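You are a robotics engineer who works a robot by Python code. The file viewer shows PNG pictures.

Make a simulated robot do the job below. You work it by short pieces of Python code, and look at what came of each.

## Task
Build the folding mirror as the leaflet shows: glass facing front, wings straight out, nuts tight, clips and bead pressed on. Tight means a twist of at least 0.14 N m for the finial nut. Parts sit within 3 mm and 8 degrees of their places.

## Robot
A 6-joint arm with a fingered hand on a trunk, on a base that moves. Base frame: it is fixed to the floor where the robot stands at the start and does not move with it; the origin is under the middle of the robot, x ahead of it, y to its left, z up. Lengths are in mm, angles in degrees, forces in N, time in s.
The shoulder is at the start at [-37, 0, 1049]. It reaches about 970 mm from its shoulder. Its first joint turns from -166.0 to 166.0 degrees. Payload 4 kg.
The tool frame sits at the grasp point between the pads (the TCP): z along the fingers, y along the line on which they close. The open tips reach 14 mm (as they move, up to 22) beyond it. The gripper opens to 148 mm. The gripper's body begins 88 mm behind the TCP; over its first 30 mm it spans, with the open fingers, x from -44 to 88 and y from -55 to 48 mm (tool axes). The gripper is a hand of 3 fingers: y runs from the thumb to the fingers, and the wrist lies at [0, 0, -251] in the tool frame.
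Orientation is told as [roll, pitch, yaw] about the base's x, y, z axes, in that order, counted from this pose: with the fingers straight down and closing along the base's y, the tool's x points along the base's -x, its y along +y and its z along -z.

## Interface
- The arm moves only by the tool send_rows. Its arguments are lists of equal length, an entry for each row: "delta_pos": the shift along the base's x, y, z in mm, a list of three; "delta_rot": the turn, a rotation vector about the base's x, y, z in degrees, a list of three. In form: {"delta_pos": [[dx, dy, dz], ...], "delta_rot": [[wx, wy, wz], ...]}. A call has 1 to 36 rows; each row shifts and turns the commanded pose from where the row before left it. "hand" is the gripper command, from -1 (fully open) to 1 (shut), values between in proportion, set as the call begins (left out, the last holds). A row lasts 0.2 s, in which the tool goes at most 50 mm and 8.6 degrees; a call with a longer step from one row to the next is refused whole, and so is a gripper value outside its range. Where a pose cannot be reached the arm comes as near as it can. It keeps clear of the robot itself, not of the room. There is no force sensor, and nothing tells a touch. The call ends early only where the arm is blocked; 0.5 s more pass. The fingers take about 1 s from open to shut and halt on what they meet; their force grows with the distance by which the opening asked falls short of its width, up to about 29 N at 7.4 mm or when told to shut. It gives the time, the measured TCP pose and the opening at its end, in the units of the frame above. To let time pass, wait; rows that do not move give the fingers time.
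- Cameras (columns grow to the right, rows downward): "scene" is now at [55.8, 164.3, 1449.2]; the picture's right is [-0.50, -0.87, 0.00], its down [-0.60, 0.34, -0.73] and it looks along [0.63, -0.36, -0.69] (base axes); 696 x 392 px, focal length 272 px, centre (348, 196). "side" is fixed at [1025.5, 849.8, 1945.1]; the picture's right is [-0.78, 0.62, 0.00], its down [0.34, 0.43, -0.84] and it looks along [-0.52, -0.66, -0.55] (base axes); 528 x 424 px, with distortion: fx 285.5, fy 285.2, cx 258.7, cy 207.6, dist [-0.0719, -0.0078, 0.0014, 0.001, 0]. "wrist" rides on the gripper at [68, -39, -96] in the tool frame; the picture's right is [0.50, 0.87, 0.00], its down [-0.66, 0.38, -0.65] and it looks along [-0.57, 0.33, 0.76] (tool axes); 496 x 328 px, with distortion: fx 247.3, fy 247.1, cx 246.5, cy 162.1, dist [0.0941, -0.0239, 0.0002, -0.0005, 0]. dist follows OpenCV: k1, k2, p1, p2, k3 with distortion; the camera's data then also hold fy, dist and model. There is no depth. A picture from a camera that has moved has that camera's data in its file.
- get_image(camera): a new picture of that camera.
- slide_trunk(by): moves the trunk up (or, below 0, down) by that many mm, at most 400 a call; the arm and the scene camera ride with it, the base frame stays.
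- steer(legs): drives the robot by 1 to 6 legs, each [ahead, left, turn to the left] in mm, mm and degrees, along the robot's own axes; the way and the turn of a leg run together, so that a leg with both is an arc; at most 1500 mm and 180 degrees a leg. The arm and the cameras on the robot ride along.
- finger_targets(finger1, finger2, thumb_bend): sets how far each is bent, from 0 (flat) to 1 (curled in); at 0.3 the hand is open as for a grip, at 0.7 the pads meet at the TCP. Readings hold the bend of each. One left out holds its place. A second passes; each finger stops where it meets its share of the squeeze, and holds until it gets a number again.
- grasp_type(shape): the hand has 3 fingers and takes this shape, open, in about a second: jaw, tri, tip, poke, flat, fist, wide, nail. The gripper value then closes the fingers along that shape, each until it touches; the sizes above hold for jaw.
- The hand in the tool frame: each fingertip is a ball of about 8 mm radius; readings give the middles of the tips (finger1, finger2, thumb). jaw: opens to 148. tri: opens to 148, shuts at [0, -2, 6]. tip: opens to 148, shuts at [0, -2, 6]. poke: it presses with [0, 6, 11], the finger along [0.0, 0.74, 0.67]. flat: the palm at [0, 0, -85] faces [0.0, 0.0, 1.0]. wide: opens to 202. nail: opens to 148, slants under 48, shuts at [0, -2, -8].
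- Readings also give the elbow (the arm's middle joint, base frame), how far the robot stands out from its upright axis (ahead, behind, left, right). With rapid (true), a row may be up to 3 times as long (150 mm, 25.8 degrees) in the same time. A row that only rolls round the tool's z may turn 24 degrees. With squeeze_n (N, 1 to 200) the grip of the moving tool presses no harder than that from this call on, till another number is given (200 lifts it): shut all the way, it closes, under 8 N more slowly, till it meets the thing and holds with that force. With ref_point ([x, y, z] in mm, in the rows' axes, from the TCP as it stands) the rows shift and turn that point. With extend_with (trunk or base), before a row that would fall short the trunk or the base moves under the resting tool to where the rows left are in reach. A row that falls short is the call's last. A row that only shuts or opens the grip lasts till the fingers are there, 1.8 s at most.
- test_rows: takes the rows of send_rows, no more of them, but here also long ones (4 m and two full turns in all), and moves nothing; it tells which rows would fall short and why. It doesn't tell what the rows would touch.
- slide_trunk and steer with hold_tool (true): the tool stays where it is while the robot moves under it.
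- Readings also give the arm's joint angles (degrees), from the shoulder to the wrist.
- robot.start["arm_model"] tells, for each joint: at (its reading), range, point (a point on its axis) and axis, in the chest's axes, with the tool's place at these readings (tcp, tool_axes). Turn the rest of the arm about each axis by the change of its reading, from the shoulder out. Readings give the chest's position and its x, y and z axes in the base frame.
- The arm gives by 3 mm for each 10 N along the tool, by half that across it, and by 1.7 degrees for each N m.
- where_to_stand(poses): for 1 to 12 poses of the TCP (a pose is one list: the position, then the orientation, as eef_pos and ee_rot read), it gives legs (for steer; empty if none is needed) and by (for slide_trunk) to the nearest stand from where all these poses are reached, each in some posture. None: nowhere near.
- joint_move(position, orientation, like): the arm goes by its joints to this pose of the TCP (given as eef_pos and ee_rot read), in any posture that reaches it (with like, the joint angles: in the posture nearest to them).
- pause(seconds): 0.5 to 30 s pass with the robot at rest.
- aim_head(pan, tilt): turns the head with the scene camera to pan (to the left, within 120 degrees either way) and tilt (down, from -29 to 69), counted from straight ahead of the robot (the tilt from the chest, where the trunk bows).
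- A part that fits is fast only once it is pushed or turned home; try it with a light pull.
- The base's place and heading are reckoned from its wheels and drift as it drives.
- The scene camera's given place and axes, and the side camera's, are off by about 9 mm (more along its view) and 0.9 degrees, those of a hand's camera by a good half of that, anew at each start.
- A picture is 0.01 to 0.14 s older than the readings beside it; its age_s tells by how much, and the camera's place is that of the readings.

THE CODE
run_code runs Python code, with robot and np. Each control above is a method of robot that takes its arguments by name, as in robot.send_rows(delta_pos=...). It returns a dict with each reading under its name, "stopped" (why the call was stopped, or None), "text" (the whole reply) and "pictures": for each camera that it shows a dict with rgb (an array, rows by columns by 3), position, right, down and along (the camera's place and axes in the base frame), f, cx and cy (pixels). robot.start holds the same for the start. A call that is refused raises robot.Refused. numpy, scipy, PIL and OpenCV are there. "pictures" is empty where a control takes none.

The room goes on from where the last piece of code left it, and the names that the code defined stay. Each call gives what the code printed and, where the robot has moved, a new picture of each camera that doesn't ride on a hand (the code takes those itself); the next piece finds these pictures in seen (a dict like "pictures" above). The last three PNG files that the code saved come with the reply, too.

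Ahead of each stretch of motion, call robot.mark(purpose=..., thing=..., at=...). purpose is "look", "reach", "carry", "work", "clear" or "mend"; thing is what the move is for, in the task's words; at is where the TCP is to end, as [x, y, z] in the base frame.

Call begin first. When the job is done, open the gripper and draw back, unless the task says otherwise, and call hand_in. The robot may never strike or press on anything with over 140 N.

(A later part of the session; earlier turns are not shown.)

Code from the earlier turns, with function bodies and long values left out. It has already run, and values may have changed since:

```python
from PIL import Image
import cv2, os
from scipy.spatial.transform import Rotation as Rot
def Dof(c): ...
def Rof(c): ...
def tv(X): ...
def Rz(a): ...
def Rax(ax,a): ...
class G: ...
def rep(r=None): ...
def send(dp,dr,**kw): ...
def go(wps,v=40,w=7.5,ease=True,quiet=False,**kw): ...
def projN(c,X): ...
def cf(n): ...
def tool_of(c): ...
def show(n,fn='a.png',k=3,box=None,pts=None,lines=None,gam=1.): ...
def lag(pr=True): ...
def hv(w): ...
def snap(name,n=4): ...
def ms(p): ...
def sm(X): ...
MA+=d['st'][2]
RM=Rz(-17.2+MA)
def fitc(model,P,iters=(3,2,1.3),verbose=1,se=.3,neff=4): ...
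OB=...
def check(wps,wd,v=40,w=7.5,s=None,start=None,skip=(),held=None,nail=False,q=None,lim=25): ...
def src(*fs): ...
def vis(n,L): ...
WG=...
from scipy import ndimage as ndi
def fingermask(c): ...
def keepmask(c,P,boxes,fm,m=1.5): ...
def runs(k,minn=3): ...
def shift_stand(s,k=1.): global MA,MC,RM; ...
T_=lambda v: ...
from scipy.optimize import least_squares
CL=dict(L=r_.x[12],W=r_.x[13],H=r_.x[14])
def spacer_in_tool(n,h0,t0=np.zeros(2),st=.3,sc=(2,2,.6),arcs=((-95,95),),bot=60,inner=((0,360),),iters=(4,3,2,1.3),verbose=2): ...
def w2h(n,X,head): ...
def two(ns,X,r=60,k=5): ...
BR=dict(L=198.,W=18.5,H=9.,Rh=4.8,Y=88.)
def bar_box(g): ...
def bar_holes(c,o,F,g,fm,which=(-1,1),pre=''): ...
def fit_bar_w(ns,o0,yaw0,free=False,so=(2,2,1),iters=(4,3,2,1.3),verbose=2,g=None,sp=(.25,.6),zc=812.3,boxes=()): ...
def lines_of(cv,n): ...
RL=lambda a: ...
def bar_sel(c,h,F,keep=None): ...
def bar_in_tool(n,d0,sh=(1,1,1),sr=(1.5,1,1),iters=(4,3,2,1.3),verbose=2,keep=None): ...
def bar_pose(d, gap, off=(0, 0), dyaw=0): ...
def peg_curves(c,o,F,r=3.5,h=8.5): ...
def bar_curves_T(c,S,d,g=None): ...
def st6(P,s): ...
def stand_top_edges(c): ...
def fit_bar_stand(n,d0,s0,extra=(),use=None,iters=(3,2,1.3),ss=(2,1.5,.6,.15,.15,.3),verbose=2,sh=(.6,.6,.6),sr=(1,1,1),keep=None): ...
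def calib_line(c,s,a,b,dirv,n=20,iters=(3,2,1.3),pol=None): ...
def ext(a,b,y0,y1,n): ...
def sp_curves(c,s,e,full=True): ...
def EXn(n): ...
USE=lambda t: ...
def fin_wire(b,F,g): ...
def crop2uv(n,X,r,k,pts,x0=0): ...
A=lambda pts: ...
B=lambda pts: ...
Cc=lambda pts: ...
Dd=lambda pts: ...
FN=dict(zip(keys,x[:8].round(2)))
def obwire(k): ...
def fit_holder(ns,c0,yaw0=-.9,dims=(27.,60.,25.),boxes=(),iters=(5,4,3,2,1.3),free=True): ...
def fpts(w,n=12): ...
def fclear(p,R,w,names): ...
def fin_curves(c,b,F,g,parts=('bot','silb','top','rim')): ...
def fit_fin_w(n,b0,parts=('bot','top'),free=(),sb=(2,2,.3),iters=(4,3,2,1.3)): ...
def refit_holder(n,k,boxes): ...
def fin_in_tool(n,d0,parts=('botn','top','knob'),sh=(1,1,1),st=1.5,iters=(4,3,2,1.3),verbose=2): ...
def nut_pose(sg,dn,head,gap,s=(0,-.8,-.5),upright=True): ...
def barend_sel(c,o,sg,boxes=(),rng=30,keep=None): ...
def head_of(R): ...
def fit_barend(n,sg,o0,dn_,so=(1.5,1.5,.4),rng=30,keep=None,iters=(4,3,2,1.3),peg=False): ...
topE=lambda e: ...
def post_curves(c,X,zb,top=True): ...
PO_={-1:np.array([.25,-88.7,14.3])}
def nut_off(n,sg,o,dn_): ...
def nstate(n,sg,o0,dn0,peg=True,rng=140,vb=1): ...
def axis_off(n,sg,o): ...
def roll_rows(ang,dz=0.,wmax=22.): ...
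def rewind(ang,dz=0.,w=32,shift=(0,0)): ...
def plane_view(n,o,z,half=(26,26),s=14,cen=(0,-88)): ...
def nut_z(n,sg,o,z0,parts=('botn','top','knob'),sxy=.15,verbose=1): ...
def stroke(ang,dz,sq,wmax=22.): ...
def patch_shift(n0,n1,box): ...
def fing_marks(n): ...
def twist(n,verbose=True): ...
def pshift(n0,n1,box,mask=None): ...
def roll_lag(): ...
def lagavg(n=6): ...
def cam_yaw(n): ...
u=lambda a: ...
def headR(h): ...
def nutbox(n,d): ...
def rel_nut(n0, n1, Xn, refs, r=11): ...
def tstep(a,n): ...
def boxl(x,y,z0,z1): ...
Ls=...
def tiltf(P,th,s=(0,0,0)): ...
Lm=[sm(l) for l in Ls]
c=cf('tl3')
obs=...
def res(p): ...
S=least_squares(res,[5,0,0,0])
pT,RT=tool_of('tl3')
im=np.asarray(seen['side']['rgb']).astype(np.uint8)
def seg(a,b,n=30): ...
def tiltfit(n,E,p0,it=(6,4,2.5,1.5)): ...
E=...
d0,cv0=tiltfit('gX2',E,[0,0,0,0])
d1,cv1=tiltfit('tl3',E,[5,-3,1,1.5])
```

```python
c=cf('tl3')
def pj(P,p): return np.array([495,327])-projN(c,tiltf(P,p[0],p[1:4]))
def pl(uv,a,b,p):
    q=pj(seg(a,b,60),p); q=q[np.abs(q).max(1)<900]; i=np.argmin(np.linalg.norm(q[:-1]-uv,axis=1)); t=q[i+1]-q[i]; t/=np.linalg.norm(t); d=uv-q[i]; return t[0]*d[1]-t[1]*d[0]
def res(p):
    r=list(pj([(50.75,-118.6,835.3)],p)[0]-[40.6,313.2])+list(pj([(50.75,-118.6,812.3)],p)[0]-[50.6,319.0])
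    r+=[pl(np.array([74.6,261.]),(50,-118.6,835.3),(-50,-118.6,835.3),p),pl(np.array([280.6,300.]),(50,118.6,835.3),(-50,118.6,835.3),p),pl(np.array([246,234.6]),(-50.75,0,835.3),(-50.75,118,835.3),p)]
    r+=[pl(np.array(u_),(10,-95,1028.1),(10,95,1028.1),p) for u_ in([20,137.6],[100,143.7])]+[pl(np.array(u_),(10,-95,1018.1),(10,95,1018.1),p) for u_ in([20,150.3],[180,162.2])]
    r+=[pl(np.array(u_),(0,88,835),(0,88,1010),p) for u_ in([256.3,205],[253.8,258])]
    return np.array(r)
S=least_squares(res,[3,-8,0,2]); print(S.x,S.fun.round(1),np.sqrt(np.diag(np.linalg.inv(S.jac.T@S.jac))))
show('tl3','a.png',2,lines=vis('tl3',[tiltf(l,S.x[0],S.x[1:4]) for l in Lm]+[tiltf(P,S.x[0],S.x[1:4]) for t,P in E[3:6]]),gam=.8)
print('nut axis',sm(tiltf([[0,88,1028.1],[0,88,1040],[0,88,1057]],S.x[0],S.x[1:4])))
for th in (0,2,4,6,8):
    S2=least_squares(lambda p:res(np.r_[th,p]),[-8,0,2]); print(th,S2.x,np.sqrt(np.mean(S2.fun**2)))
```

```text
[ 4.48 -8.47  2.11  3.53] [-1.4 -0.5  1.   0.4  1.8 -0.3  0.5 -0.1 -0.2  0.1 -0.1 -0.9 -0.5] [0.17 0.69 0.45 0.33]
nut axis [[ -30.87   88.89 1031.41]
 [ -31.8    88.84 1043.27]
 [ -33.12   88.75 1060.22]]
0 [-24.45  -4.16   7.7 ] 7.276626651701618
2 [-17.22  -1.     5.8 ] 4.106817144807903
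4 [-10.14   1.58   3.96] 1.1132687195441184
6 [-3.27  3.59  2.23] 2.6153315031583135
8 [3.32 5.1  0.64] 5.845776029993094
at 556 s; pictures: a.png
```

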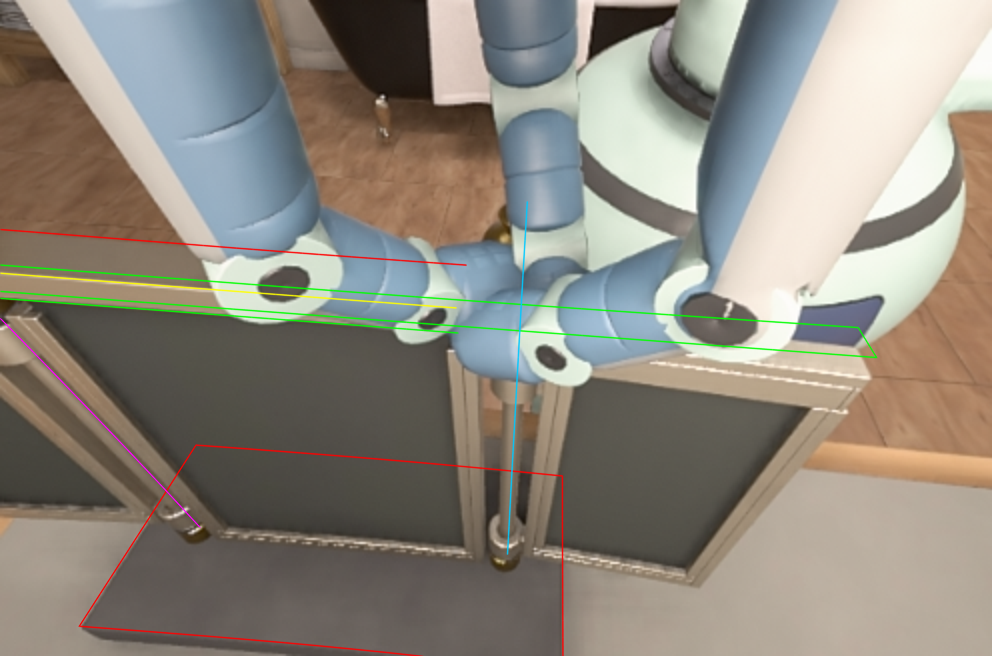

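```python
ks=list(G.pics.keys())
for k in ks[-62:]:
    s=G.pics[k].get('s')
    if s: 
        p,R=tool_of(k); print(k,s['t'],tv(p).round(1),'head %.2f'%head_of(R),'q7',s['joint angles'][6],'w',s['gripper_width'])
```

```text
bI 398.9 [ 548.6 -104.7 1040.8] head -63.67 q7 -50.7 w 18.2
bI2 398.9 [ 548.6 -104.7 1040.8] head -63.67 q7 -50.7 w 18.2
bJ 399.6 [ 550.  -103.9 1042.7] head -63.73 q7 -50.6 w 46.0
fA 405.2 [ 827.5 -137.2  861.2] head 9.22 q7 -96.1 w 31.1
fB 406.5 [ 827.  -136.2  841. ] head 9.18 q7 -96.1 w 31.2
fC 407.6 [ 827.2 -135.5  828.4] head 9.17 q7 -95.9 w 31.2
fD 408.4 [ 826.7 -135.7  829.1] head 9.20 q7 -98.1 w 31.2
fE 409.7 [ 826.6 -135.7  828.7] head 9.20 q7 -98.1 w 21.6
fF 411.0 [ 827.8 -135.8  835.1] head 9.17 q7 -98.1 w 21.6
fG 415.0 [ 538.2 -192.  1081.9] head 44.36 q7 -161.7 w 21.5
fH 416.3 [ 538.  -194.1 1060.6] head 44.40 q7 -162.0 w 21.5
fI 417.0 [ 536.8 -191.6 1059.4] head 44.37 q7 -162.0 w 21.5
fJ 418.4 [ 537.1 -191.7 1056.1] head 44.40 q7 -162.2 w 20.2
fJ2 418.4 [ 537.1 -191.7 1056.1] head 44.40 q7 -162.2 w 20.2
fK 420.4 [ 536.1 -191.3 1048.4] head 44.37 q7 -162.0 w 33.3
fL 426.6 [ 537.9 -191.3 1046. ] head 74.06 q7 168.5 w 23.5
fM 431.3 [ 538.2 -190.9 1044.5] head 44.16 q7 -161.7 w 31.4
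fN 436.1 [ 538.2 -191.5 1043.8] head 74.20 q7 167.9 w 20.8
fO 440.7 [ 538.6 -190.7 1044.8] head 44.30 q7 -161.5 w 30.5
fP 445.9 [ 537.9 -191.7 1043.4] head 74.20 q7 168.4 w 20.7
fQ 451.2 [ 537.  -190.1 1044.1] head 44.26 q7 -161.5 w 31.0
fR 456.1 [ 537.  -191.6 1043.4] head 74.00 q7 168.6 w 20.8
fS 460.7 [ 538.8 -191.2 1044.8] head 44.41 q7 -161.9 w 30.4
fT0 461.6 [ 539.  -191.5 1044.7] head 44.29 q7 -161.7 w 19.2
fT1 463.5 [ 537.3 -190.9 1044.2] head -65.76 q7 -51.7 w 20.1
fT2 465.4 [ 538.5 -191.3 1045.6] head -175.79 q7 58.5 w 20.9
fT3 467.4 [ 536.7 -191.  1043.6] head 74.29 q7 168.0 w 21.0
fU0 471.2 [ 538.1 -191.  1042.5] head 158.96 q7 83.9 w 20.6
fU1 472.4 [ 538.4 -192.3 1042.8] head 146.41 q7 96.3 w 20.2
fU2 473.4 [ 539.1 -191.9 1042.8] head 131.70 q7 111.0 w 19.5
fV 474.5 [ 538.7 -190.7 1043.9] head 131.29 q7 111.5 w 36.5
gA 480.9 [ 788.3 -219.5  861.9] head -69.90 q7 -27.8 w 67.7
gB 482.4 [ 788.6 -220.9  828.5] head -69.97 q7 -27.8 w 67.7
gC 484.4 [ 788.4 -195.5  828.3] head -70.00 q7 -25.9 w 67.7
gD 487.5 [ 801.6 -196.6  828.7] head -70.02 q7 -25.2 w 29.0
gE 488.4 [ 802.8 -198.7  827.1] head -69.99 q7 -25.3 w 31.1
gF 490.8 [ 802.7 -198.7  825.9] head -70.01 q7 -25.3 w 22.9
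gG 492.1 [ 803.1 -198.8  834.2] head -70.00 q7 -25.3 w 23.6
gH 496.4 [ 548.5  -14.  1078.1] head -44.84 q7 -48.5 w 22.9
gI 497.9 [ 549.8  -16.2 1059. ] head -44.86 q7 -49.1 w 23.2
gJ 499.6 [ 549.3  -13.4 1052.2] head -44.84 q7 -48.8 w 21.3
gK 500.9 [ 549.3  -14.3 1048.2] head -44.87 q7 -49.1 w 21.2
gL 503.7 [ 552.2  -16.2 1046.2] head 71.38 q7 -165.6 w 33.4
gM 504.1 [ 551.5  -16.6 1046.4] head 71.20 q7 -165.5 w 33.4
gN1 509.2 [ 551.5  -16.2 1044. ] head 99.11 q7 166.2 w 22.4
gR1 513.9 [ 550.8  -15.7 1044.7] head 71.41 q7 -166.0 w 30.6
gN2 519.0 [ 550.2  -17.  1043.3] head 99.20 q7 166.6 w 21.3
gR2 523.7 [ 550.6  -16.3 1044.1] head 71.41 q7 -165.6 w 31.0
gN3 528.5 [ 550.6  -15.1 1042.8] head 99.40 q7 166.6 w 21.0
gR3 533.2 [ 550.8  -15.4 1044.9] head 71.59 q7 -166.1 w 32.9
gN4 538.1 [ 552.   -16.4 1043.7] head 99.13 q7 166.3 w 22.4
gR4 542.8 [ 551.3  -16.7 1044.7] head 71.60 q7 -165.9 w 31.1
gN5 546.7 [ 551.6  -14.8 1042.5] head -153.79 q7 60.0 w 20.7
gU0 547.3 [ 550.9  -14.1 1042.1] head -153.38 q7 59.7 w 20.7
gU1 548.3 [ 551.7  -17.  1041.8] head -168.35 q7 74.4 w 20.6
gU2 549.3 [ 551.3  -16.3 1041.3] head 172.01 q7 93.7 w 20.7
gV 550.6 [ 551.3  -16.7 1041.7] head 171.59 q7 94.2 w 32.0
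gW 552.3 [ 548.8  -16.  1042.4] head -138.55 q7 44.3 w 29.7
gX0 553.2 [ 548.4  -15.8 1042.7] head -138.67 q7 44.4 w 19.9
gX1 554.1 [ 549.6  -15.5 1042.3] head -150.79 q7 56.0 w 19.3
gX2 555.0 [ 549.5  -15.9 1042.6] head -162.25 q7 67.9 w 19.1
tl3 555.9 [ 552.2  -16.4 1043.7] head -174.90 q7 80.6 w 7.4
at 556 s; pictures: none, as the robot has not moved
```

```python
def flip(n): return np.clip(np.asarray(G.pics[n]['rgb'],np.float32)[::-1,::-1],0,255).astype(np.uint8)
Image.fromarray(np.vstack([np.hstack([flip(a) for a in ('fU0','fU2','fV')]),np.hstack([flip(a) for a in ('gU0','gU2','gV')]),np.hstack([flip(a) for a in ('gW','gX0','gX1')])])).save('a.png')
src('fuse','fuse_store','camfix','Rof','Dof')
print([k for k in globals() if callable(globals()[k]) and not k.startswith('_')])
```

```text
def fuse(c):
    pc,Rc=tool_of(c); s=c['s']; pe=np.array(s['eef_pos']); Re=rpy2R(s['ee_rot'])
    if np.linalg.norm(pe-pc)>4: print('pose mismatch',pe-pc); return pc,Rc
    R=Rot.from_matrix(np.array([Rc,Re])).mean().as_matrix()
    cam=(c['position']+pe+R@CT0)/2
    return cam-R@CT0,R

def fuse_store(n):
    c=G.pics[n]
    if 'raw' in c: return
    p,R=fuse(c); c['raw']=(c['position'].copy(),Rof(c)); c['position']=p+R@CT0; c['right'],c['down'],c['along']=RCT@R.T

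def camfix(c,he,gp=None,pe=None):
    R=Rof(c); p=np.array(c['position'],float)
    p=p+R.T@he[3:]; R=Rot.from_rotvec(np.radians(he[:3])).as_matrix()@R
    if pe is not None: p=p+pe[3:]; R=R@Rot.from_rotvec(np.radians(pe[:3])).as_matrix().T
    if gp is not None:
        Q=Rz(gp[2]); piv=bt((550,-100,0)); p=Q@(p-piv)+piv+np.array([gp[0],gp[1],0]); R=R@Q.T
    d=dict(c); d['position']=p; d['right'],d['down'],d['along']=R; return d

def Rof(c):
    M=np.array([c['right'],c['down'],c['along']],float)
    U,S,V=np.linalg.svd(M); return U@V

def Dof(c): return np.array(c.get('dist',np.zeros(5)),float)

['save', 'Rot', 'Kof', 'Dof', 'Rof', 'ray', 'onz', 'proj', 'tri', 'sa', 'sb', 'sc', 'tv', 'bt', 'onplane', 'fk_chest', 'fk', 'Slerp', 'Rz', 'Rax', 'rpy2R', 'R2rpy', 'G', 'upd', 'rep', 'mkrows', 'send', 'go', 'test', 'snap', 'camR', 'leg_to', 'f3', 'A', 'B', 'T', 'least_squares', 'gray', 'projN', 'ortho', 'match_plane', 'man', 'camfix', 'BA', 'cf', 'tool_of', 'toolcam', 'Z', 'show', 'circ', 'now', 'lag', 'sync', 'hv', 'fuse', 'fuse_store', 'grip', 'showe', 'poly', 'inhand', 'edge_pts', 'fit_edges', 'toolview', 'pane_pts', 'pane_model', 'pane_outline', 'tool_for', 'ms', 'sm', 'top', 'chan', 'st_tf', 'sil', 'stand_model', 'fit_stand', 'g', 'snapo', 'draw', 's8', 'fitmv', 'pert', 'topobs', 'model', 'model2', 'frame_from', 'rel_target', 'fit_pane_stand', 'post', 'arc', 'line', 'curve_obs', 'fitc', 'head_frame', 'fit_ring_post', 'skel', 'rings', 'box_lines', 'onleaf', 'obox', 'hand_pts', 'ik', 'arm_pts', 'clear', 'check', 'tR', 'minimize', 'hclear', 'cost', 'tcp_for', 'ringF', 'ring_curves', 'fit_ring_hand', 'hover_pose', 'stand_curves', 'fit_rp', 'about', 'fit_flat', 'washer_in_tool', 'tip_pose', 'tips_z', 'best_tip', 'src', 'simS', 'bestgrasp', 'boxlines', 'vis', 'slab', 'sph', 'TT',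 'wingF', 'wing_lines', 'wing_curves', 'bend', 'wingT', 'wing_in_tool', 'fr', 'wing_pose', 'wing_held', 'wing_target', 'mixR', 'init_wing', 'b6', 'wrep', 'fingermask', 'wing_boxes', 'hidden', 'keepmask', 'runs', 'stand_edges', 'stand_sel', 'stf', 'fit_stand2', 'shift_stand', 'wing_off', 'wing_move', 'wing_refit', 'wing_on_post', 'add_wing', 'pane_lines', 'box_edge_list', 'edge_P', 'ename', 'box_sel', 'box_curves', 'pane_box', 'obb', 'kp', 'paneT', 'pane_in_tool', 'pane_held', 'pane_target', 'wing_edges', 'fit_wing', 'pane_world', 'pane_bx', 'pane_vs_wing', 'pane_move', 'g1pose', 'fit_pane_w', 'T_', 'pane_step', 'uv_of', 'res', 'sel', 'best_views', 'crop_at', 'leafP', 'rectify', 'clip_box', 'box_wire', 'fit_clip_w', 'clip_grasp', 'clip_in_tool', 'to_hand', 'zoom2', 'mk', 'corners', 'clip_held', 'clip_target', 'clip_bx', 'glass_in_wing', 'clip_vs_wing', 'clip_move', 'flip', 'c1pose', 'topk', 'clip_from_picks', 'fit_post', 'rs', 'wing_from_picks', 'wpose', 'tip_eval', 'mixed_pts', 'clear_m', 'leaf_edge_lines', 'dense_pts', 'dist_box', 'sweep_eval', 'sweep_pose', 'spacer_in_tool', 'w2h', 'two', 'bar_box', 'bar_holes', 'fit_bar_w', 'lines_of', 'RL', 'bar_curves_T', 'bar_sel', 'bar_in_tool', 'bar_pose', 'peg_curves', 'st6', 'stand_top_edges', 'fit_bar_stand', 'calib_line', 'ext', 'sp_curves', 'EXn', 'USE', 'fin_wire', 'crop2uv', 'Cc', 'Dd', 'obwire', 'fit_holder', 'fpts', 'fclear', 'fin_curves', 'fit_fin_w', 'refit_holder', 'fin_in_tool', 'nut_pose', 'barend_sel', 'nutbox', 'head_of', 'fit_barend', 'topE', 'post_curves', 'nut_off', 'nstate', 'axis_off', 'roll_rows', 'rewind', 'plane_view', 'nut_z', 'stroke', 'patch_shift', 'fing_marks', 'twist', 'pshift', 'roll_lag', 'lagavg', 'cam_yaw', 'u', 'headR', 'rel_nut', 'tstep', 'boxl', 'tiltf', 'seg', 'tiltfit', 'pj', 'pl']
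at 556 s; pictures: a.png
```

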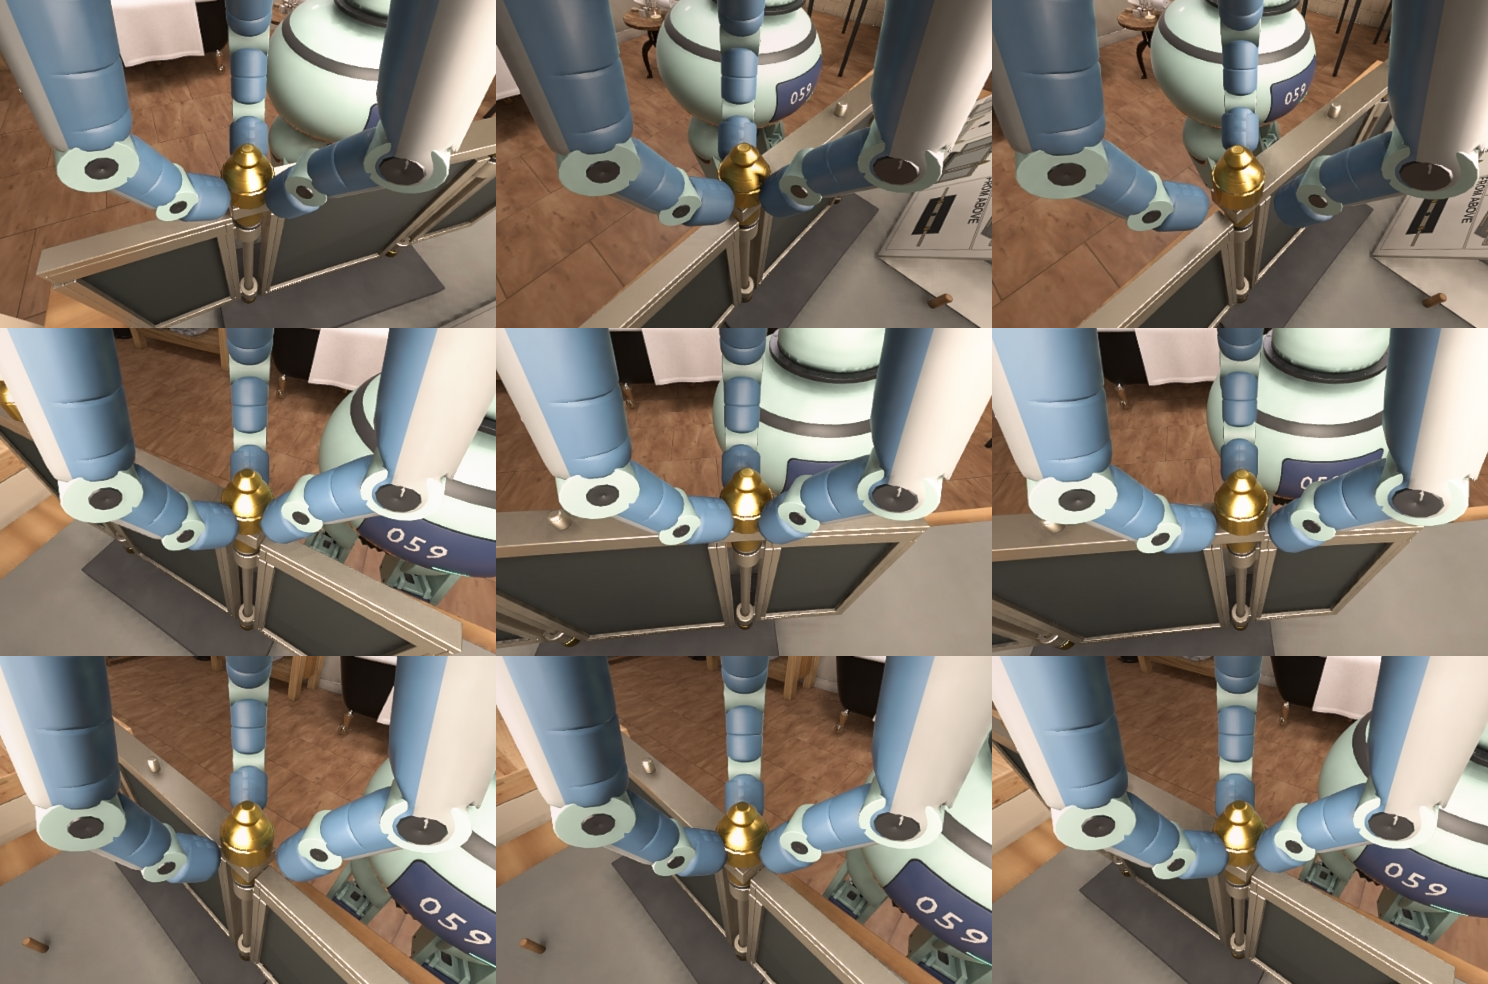

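```python
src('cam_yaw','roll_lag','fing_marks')
for n in ('fT0','fT1','fT2','fT3','fU0','fU1','fU2','gN1','gN2','gN3','gN4','gN5','gU0','gU1','gU2','gX0','gX1','gX2'):
    try: twist(n)
    except Exception as e: print(n,'fail')
```

```text
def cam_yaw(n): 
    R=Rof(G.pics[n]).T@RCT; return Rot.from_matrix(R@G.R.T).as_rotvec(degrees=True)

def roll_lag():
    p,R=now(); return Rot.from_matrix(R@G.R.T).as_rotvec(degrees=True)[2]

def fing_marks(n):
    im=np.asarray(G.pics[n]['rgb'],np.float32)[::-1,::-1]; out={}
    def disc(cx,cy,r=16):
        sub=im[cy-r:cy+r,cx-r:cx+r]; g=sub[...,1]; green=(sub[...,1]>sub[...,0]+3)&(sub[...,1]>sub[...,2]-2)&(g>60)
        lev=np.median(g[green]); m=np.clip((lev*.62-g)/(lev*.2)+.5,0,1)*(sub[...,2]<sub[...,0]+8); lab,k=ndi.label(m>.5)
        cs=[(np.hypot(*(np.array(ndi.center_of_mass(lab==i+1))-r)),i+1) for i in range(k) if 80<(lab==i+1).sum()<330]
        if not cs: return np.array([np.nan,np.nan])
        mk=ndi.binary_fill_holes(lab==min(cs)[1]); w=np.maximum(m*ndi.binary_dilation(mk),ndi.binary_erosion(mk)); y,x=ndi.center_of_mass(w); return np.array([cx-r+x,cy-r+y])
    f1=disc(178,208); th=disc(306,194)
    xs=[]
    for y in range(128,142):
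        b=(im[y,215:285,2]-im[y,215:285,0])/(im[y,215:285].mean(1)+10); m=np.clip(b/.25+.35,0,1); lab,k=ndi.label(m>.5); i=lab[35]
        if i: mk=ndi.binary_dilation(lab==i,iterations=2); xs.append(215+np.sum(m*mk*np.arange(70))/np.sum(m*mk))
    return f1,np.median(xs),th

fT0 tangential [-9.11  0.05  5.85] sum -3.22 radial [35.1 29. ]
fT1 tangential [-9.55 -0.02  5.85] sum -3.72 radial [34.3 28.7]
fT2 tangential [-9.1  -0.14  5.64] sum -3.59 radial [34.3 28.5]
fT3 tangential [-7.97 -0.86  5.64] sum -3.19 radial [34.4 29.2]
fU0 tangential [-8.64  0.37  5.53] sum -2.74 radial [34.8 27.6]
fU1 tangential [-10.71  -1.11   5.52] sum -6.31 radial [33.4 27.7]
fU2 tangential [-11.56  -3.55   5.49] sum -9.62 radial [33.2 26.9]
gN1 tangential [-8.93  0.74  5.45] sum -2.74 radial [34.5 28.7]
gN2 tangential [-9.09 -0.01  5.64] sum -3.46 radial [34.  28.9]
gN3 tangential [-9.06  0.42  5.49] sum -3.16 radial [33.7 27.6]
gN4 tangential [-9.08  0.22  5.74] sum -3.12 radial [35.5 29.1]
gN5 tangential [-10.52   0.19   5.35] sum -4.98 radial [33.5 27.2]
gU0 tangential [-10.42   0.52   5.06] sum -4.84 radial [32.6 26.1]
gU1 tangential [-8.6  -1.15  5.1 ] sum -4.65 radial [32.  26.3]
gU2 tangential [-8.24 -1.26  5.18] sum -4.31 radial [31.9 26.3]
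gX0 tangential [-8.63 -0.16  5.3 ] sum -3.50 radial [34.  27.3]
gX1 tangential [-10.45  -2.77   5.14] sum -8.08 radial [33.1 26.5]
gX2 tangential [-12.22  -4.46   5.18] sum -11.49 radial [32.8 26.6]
at 556 s; pictures: none, as the robot has not moved
```

```python
def rays_flip(c,uv):
    uv=np.array([495,327])-np.asarray(uv,float); K=np.array([[c['f'],0,c['cx']],[0,c.get('fy',c['f']),c['cy']],[0,0,1]])
    x=cv2.undistortPoints(uv.reshape(-1,1,2),K,Dof(c)).reshape(-1,2); return np.c_[x,np.ones(len(x))]@Rof(c)
def relrot(n0,n1,regions,show_=None):
    # regions: (box,z) flipped px; solve the pose error of n1 against n0 photometrically
    c0,c1=cf(n0),cf(n1); 
    def L(n): 
        a=np.log(np.asarray(G.pics[n]['rgb'],np.float32).mean(2)+12); return (cv2.GaussianBlur(a,(0,0),.8)-cv2.GaussianBlur(a,(0,0),5))
    A,B=L(n0),L(n1); f0=ndi.binary_dilation(fingermask(c0),iterations=6); f1=ndi.binary_dilation(fingermask(c1),iterations=6)
    X=[];a=[]
    for (x0,y0,x1,y1),z in regions:
        yy,xx=np.mgrid[y0:y1,x0:x1]; uv=np.c_[xx.ravel(),yy.ravel()]; d=rays_flip(c0,uv); P=c0['position']+d*((z-c0['position'][2])/d[:,2])[:,None]
        X.append(P); a.append(A[327-uv[:,1],495-uv[:,0]])
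    X=np.vstack(X); a=np.concatenate(a); u1=projN(c1,X); ok=(u1[:,0]>5)&(u1[:,0]<490)&(u1[:,1]>5)&(u1[:,1]<322)
    X,a=X[ok],a[ok]
    def res(p):
        c=dict(c1); R=Rof(c1)@Rot.from_rotvec(np.radians(p[:3])).as_matrix().T; c['right'],c['down'],c['along']=R; c['position']=c1['position']+p[3:]
        u=projN(c,X); b=ndi.map_coordinates(B,[u[:,1],u[:,0]],order=1,mode='nearest'); return np.r_[(b-a)/.02/4,p[:3]/.2,p[3:]/.7]
    S=least_squares(res,np.zeros(6),loss='soft_l1',diff_step=None,x_scale=[.1]*3+[1]*3,jac='3-point'); sd=np.sqrt(np.diag(np.linalg.inv(S.jac.T@S.jac)))
    R0_=tool_of(n0)[1]; R1_=Rot.from_rotvec(np.radians(S.x[:3])).as_matrix()@tool_of(n1)[1]
    rv=Rot.from_matrix(R1_@R0_.T).as_rotvec(degrees=True)
    print(n0,n1,'turn',tv(rv).round(2),'+-',sd[:3].round(2),'corr',S.x.round(2),'n',len(a),'rms %.3f of %.3f'%(np.std(S.fun[:-6])*.08,a.std()))
relrot('fU2','fV',[((2,100,45,320),0),((45,205,130,290),0),((125,30,155,100),0),((410,275,490,322),812)])
relrot('gU2','gV',[((125,35,210,130),0),((400,270,490,322),812)])
relrot('gW','gX0',[((140,25,215,110),0),((285,60,365,130),0),((5,265,80,320),812)])
relrot('gN5','gU0',[((140,35,220,120),0),((275,70,320,110),0),((5,265,80,320),812)])
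relrot('gX0','gX1',[((140,25,195,110),0),((285,60,350,130),0)])
relrot('gX1','gX2',[((150,30,215,110),0),((275,65,320,110),0)])
relrot('gX2','tl3',[((165,40,215,110),0)])
```

```text
fU2 fV turn [-0.02  0.03 -0.36] +- [0.02 0.02 0.  ] corr [-0.01  0.02  0.05  0.86 -0.35 -0.11] n 21325 rms 0.038 of 0.101
gU2 gV turn [ 0.1   0.04 -0.51] +- [0.04 0.01 0.02] corr [ 0.27 -0.   -0.1  -0.36 -0.47  0.06] n 12755 rms 0.031 of 0.131
gW gX0 turn [-0.18 -0.17 -0.28] +- [0.02 0.02 0.02] corr [-0.04  0.05 -0.16  0.9  -0.74 -1.41] n 16100 rms 0.014 of 0.052
gN5 gU0 turn [-0.02 -0.03  0.34] +- [0.04 0.02 0.03] corr [-0.02  0.05 -0.07  0.26 -0.08  0.02] n 12725 rms 0.006 of 0.034
gX0 gX1 turn [  0.32  -0.1  -11.97] +- [0.03 0.02 0.03] corr [ 0.09 -0.11  0.15  0.15 -0.92 -0.02] n 9225 rms 0.071 of 0.050
gX1 gX2 turn [ -0.29   0.04 -11.53] +- [0.04 0.03 0.03] corr [-0.27 -0.14 -0.07  0.69 -0.02 -0.38] n 7225 rms 0.064 of 0.041
gX2 tl3 turn [  1.19   0.58 -11.64] +- [0.14 0.04 0.08] corr [ 1.44  0.24  1.01  0.31  0.01 -0.2 ] n 3500 rms 0.069 of 0.041
at 556 s; pictures: none, as the robot has not moved
```

```python
U3=np.array([[.866,.5],[-.866,.5],[0,-1.]])
def tips(s):
    T=np.array(s['fingertips']); return (T[:,:2]*U3).sum(1),U3[:,0]*T[:,1]-U3[:,1]*T[:,0],T[:,2]
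for n in ('fT0','fT1','fT2','fT3','fU0','fU1','fU2','fV','gN3','gN4','gN5','gU0','gU1','gU2','gV','gW','gX0','gX1','gX2','tl3'):
    s=G.pics[n]['s']; r,t,z=tips(s); print(n,'rad',r.round(1),'tan',t.round(1),'z',(tool_of(n)[0][2]-z).round(1),'bend',s['bend'])
print(FN); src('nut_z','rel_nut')
ims=[]
for n in ('fU0','fU1','fU2','gU0','gU1','gU2','gX0','gX1','gX2'):
    ims.append(np.array(Image.fromarray((255*(flip(n)/255)**.75).astype(np.uint8)).crop((195,120,305,230)).resize((440,440),Image.BICUBIC)))
Image.fromarray(np.vstack([np.hstack(ims[i:i+3]) for i in (0,3,6)])).save('a.png')
```

```text
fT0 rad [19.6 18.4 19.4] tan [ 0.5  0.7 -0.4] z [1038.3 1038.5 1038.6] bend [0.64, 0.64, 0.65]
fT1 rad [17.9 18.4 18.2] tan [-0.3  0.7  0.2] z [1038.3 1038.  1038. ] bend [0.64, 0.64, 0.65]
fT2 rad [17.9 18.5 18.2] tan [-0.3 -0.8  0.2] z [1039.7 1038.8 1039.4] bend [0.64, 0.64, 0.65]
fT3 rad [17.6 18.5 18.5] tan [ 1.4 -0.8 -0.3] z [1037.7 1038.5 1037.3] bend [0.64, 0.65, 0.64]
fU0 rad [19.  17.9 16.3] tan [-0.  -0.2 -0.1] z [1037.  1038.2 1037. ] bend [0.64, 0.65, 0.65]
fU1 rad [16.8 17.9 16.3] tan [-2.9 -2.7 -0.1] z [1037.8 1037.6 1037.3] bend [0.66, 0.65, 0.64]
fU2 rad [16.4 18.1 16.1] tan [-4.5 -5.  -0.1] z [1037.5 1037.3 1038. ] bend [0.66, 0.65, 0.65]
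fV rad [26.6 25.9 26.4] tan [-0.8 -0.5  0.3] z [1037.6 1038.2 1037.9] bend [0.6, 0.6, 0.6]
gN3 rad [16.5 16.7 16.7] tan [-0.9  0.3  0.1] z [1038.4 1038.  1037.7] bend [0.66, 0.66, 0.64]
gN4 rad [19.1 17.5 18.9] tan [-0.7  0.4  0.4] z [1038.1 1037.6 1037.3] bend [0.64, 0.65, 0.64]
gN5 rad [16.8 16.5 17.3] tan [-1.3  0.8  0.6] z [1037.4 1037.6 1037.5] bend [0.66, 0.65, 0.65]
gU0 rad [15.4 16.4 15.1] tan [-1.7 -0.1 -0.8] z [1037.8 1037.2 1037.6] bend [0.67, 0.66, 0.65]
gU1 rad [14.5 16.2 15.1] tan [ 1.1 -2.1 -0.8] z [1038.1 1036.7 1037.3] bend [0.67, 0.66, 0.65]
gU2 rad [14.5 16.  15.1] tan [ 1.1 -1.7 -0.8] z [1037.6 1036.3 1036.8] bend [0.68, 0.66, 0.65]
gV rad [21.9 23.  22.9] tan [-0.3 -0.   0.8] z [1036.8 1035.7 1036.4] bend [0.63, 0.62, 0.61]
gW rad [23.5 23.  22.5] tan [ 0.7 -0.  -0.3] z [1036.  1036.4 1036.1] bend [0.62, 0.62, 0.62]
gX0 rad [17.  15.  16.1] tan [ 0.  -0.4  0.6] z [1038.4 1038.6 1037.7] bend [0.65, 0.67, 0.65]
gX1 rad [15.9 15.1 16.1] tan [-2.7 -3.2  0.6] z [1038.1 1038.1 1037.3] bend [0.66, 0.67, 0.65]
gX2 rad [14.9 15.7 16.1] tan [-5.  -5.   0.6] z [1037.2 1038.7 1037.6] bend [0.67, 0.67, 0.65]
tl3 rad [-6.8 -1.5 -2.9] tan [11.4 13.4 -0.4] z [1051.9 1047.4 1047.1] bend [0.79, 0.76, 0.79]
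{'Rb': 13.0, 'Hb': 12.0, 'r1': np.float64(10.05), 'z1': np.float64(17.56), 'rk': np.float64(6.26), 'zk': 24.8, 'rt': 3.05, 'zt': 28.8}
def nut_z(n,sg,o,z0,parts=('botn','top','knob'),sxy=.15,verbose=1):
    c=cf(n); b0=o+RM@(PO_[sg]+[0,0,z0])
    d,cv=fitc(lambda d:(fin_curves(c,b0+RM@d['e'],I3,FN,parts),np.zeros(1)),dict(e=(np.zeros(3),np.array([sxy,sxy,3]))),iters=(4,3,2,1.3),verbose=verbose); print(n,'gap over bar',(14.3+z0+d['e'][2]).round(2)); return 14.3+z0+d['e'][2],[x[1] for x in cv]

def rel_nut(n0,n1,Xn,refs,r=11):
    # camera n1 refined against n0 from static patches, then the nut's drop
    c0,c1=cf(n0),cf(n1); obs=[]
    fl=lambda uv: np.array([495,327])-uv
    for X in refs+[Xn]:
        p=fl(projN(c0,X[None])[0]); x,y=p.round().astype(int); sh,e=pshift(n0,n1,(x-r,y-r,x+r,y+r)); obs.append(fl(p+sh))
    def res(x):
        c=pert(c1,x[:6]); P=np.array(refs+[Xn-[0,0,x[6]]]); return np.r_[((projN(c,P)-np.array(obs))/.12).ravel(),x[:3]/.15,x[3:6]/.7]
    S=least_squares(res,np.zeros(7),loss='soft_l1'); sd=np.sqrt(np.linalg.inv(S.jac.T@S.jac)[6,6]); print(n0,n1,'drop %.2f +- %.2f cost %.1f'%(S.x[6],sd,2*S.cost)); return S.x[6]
at 556 s; pictures: a.png
```

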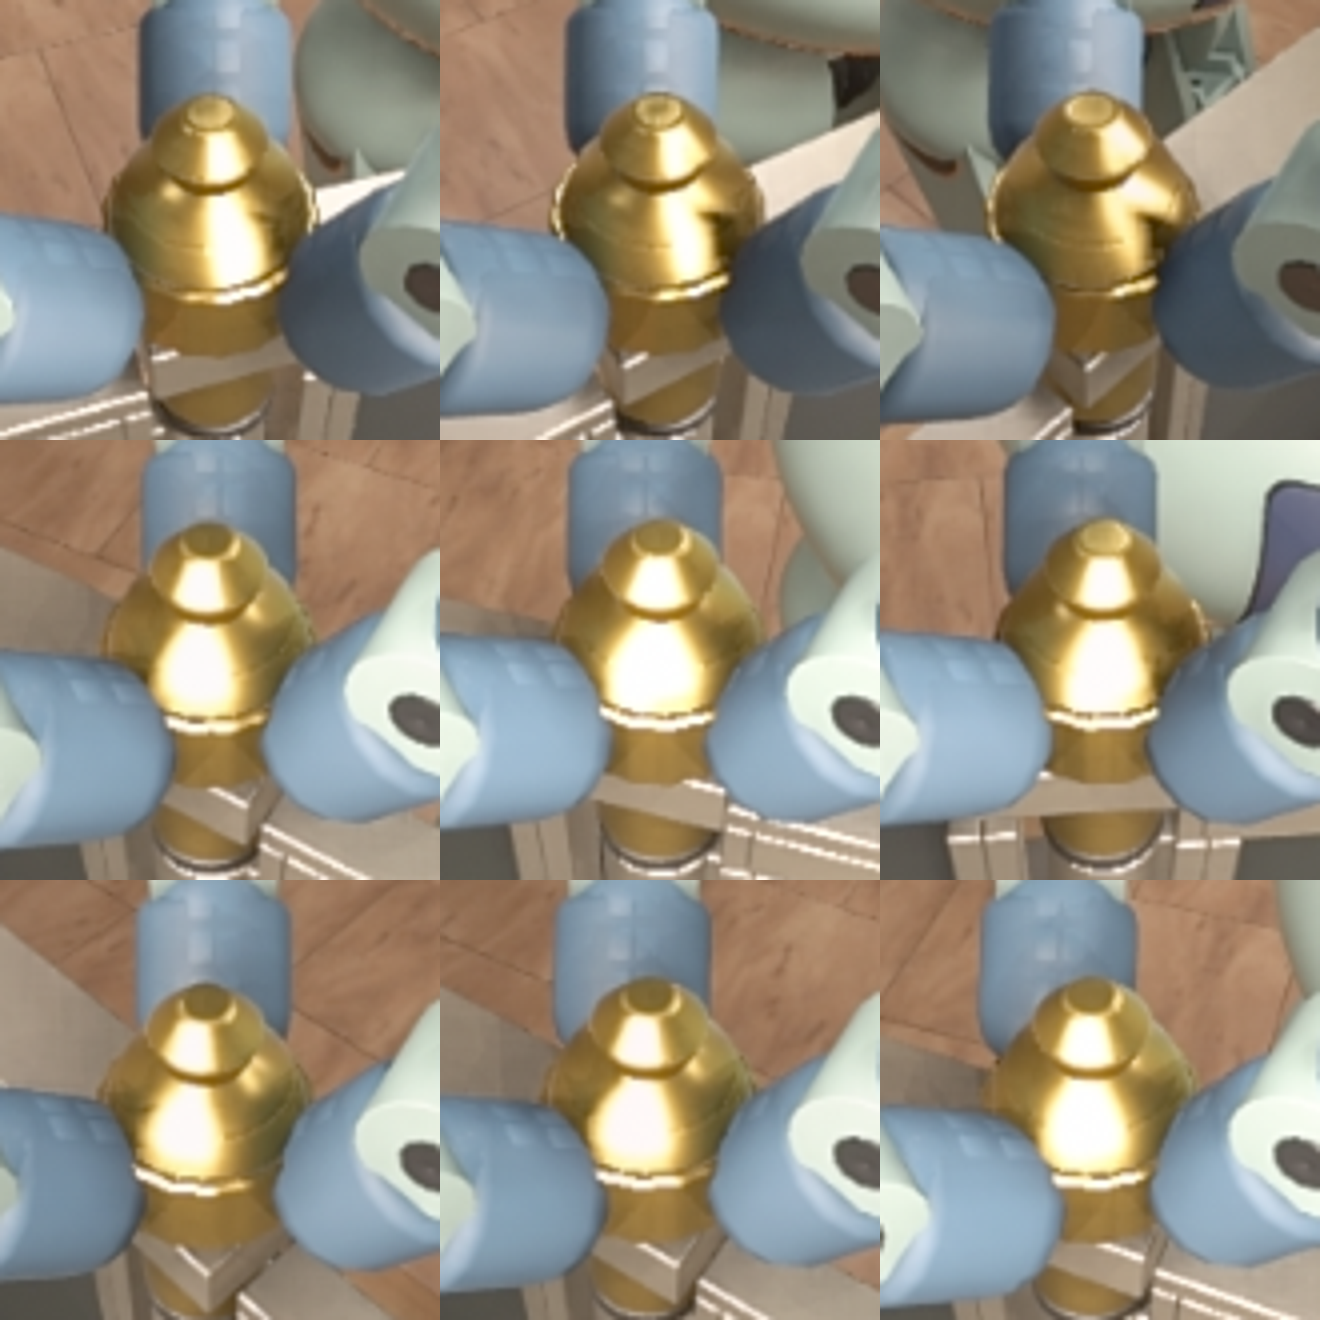

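```python
d=RM@np.array([1.,0,0]); tgt=G.p+d*26+[0,0,2]
robot.mark(purpose='mend',thing='mirror stand',at=[float(x) for x in tgt])
wt=np.array([.5,.9,1,1,1,1,1,.9,.6]); wt/=wt.sum()
send(np.outer(wt,tgt-G.p),np.zeros((9,3))); rep(); lag()
snap('hA'); print(G.s['fingertips']); show('hA','a.png',2,lines=vis('hA',[tiltf(l,0,[-8.5,2.1,3.5]) for l in Lm]),gam=.8)
```

```text
t 558.2 stop None | tcp [ 574.34  -16.08 1044.2 ] cmd [ 574.61  -17.55 1046.58] rot [0.0, -0.1, 138.0] w 0.1 q [29.2, 1.9, 0.0, 133.0, 3.6, 41.2, 82.7]
true [ 574.57  -16.04 1044.88] lag [-0.04  1.51 -1.69] rot lag [0.06 0.06 0.04]
[[-12.0, 4.8, -1.3], [-6.5, -12.1, 2.5], [0.5, 3.5, 3.2]]
at 559 s; pictures: scene, side, a.png
```

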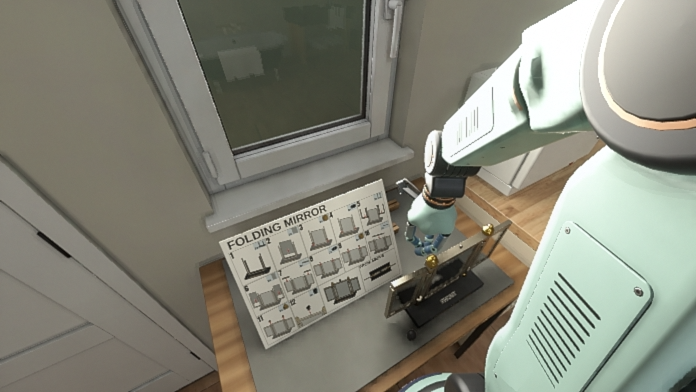

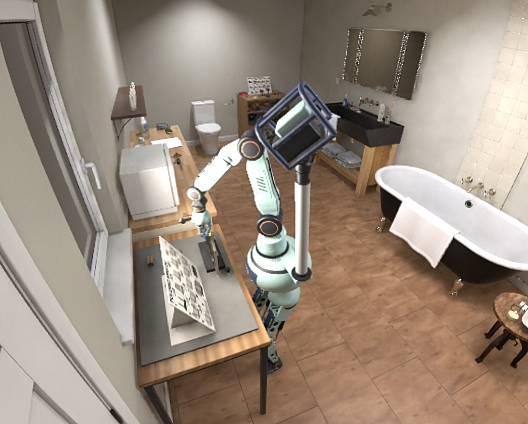

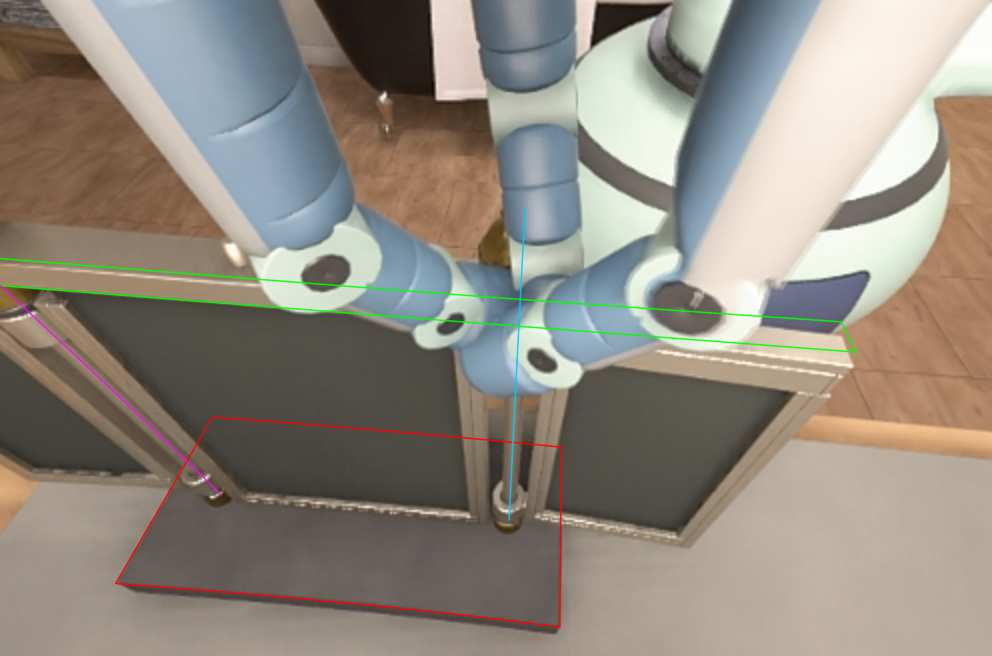

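```python
E2=[('back',seg((50.75,-115,835.3),(50.75,115,835.3))),('backlo',seg((50.75,-112,812.3),(50.75,112,812.3))),('sideR',seg((48,-118.6,835.3),(15,-118.6,835.3),12)),('sideL',seg((48,118.6,835.3),(20,118.6,835.3),12)),
   ('bar_tb',seg((10,-75,1028.1),(10,-10,1028.1))),('bar_tf',seg((-10,-70,1028.1),(-10,-15,1028.1))),('bar_bb',seg((10,-75,1018.1),(10,-5,1018.1))),
   ('postL1',seg((0,88-3.9,880),(0,88-3.9,960))),('postL2',seg((0,88+3.9,880),(0,88+3.9,960)))]
d1,cv1=tiltfit('hA',E2,[0,-8.5,2.1,3.5],it=(3,2,1.5)); show('hA','a.png',2,lines=cv1,gam=.8)
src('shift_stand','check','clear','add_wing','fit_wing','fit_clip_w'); print({k:(np.round(v[1],0) if len(v)>1 else v) for k,v in OB.items()})
```

```text
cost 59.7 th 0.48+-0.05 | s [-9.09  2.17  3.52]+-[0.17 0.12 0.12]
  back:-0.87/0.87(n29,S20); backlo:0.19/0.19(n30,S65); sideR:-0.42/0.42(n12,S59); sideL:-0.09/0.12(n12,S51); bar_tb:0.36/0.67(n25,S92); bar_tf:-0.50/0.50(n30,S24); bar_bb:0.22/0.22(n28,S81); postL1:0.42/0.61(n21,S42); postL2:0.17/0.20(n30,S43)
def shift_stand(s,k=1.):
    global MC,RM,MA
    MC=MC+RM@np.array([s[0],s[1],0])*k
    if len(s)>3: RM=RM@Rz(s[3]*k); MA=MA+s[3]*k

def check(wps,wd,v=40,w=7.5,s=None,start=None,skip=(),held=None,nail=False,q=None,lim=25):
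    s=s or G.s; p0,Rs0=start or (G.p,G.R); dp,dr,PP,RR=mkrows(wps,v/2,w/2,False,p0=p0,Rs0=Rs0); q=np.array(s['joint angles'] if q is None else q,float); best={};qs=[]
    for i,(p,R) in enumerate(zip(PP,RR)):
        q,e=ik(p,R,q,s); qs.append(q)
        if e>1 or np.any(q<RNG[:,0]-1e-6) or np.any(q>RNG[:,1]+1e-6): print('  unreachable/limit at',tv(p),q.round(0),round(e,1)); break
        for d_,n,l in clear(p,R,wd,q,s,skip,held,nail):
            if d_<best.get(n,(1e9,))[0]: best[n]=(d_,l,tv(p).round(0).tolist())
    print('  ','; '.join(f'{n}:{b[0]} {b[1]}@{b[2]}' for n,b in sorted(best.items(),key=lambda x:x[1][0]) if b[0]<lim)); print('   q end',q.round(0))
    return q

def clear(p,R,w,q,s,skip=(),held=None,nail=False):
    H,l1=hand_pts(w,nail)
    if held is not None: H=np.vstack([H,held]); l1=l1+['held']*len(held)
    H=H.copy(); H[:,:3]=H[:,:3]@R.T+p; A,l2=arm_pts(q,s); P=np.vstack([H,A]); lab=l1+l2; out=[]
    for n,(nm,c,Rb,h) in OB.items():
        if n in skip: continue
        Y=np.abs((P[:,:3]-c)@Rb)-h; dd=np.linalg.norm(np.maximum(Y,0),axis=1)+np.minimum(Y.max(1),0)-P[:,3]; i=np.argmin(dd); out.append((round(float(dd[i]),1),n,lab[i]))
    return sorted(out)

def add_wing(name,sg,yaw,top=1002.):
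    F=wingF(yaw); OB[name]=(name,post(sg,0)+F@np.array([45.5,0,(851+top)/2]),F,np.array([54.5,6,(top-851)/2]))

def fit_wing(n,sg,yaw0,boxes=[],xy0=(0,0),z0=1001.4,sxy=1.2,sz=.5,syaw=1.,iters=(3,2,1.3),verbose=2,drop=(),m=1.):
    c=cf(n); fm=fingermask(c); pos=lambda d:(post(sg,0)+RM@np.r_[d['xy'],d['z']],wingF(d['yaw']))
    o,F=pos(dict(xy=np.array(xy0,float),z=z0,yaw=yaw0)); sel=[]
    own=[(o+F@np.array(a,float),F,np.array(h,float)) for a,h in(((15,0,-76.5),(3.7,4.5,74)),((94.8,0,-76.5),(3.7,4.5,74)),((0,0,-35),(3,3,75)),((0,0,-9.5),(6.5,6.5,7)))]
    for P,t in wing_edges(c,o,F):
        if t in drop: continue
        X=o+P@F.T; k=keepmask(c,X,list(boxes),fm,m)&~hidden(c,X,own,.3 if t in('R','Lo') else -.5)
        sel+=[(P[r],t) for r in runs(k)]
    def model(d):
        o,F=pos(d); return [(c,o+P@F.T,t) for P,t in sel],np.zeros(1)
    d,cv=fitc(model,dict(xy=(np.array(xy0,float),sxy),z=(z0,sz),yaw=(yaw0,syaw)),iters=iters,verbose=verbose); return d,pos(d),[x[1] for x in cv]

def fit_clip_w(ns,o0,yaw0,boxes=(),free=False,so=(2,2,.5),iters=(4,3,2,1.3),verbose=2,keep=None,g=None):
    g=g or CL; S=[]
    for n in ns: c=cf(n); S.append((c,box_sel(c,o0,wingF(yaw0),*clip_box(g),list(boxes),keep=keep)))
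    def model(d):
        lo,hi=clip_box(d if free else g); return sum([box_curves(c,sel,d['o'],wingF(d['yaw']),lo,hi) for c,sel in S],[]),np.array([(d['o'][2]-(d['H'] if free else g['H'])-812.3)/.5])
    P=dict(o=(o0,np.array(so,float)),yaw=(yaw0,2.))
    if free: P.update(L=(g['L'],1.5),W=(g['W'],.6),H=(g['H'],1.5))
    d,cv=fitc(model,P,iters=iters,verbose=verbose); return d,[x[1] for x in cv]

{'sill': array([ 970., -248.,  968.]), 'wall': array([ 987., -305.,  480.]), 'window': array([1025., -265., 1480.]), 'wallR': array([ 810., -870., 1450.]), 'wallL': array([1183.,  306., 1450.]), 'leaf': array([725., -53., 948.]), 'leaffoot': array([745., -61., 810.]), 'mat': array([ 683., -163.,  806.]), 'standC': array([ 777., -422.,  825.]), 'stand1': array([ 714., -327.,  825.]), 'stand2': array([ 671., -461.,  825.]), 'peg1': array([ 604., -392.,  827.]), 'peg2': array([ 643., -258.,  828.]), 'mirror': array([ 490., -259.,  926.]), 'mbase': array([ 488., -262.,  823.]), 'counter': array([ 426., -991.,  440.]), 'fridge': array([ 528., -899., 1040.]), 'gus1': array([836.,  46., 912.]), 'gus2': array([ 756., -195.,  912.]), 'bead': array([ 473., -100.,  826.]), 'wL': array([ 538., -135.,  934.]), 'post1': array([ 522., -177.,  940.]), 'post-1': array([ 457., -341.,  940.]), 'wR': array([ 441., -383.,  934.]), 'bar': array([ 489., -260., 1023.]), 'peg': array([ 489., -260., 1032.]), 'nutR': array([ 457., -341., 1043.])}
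at 559 s; pictures: a.png
```

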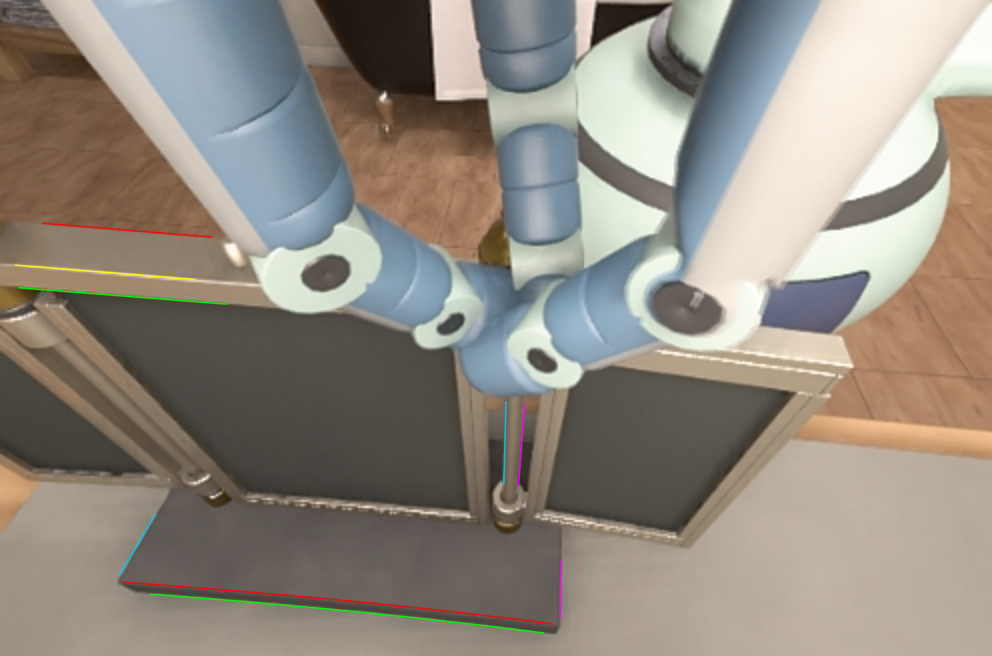

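```python
STK=['mirror','mbase','wL','post1','post-1','wR','bar','peg','nutR']
def move_stand(s):
    old={k:(sm(OB[k][1]),RM.T@OB[k][2]) for k in STK}
    shift_stand(s)
    for k in STK: OB[k]=(OB[k][0],ms(old[k][0]),RM@old[k][1],OB[k][3])
OB['nutL']=('nutL',ms([0,88,1042.5]),RM.copy(),OB['nutR'][3].copy()); STK.append('nutL')
move_stand([-10.3,2.2,0,3.7]); print(MA,tv(ms([0,88,0])),tv(ms([0,-88,0])),PO_)
pA=G.p+T_((-4,-36,30)); RA=headR(179)
pB=ms([0,-88,1076.]); RB=headR(154)
q=check([(pA,RA)],8); check([(pB,RB)],34,start=(pA,RA),q=q)
```

```text
-0.6044157715808254 [535.07 -11.82   0.  ] [ 533.21 -187.81    0.  ] {-1: array([  0.25, -88.7 ,  14.3 ]), 1: array([ 0.1 , 87.32, 14.3 ])}
   nutL:-7.4 finger@[575.0, -18.0, 1047.0]; post1:7.8 finger@[575.0, -18.0, 1047.0]; bar:12.5 finger@[575.0, -18.0, 1047.0]; wL:22.3 finger@[575.0, -18.0, 1047.0]; mirror:22.7 finger@[575.0, -18.0, 1047.0]
   q end [ 35.   1.   0. 128.   4.  47.  83.]
   nutR:3.7 finger@[539.0, -169.0, 1076.0]; post-1:19.1 finger@[539.0, -169.0, 1076.0]; nutL:22.1 finger@[571.0, -54.0, 1077.0]; peg:24.6 finger@[555.0, -111.0, 1076.0]
   q end [ 54.  11.   0. 116.   5.  50.  88.]
at 559 s; pictures: none, as the robot has not moved
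```

```python
p1=G.p+T_((4,-5,18)); pA=G.p+T_((0,-34,36)); pB=ms([0,-88,1079.]); pM=ms([12,-40,1088.])
robot.mark(purpose='reach',thing='finial nut',at=[float(x) for x in ms([0,-88,1042.5])])
go([(p1,None),(pA,RA)],v=20)
go([(pM,headR(164)),(pB,RB)],v=30,hand=hv(35),squeeze_n=26)
snap('hB'); lag(); print(G.s['fingertips'])
Ls=boxl(50.75,118.6,835.3,835.3)[:1]+boxl(6,187,1017,1017)[:1]+boxl(10,99,1028.1,1028.1)[:1]+[np.array([ms([0,y,z]) for z in np.linspace(835,1057,20)]) for y in (88,-88)]
Lm=[sm(l) for l in Ls]
show('hB','a.png',2,lines=vis('hB',Ls),gam=.8)
```

```text
t 561.2 stop None | tcp [ 574.85  -52.56 1082.7 ] cmd [ 574.61  -51.55 1082.58] rot [-0.1, 0.0, 132.1] w 0.1 q [34.8, 0.5, 0.0, 127.2, 3.7, 48.5, 83.3]
t 563.2 stop None | tcp [ 534.5  -188.68 1076.8 ] cmd [ 533.21 -187.81 1079.  ] rot [-0.2, -0.2, 107.0] w 33.5 q [54.1, 10.7, 0.0, 116.1, 5.0, 50.9, 88.5]
true [ 534.58 -187.86 1076.59] lag [ 1.37 -0.05 -2.41] rot lag [0.28 0.02 0.01]
[[21.2, 13.1, 6.5], [-21.7, 11.4, 5.5], [0.0, -26.0, 6.3]]
at 563 s; pictures: scene, side, a.png
```

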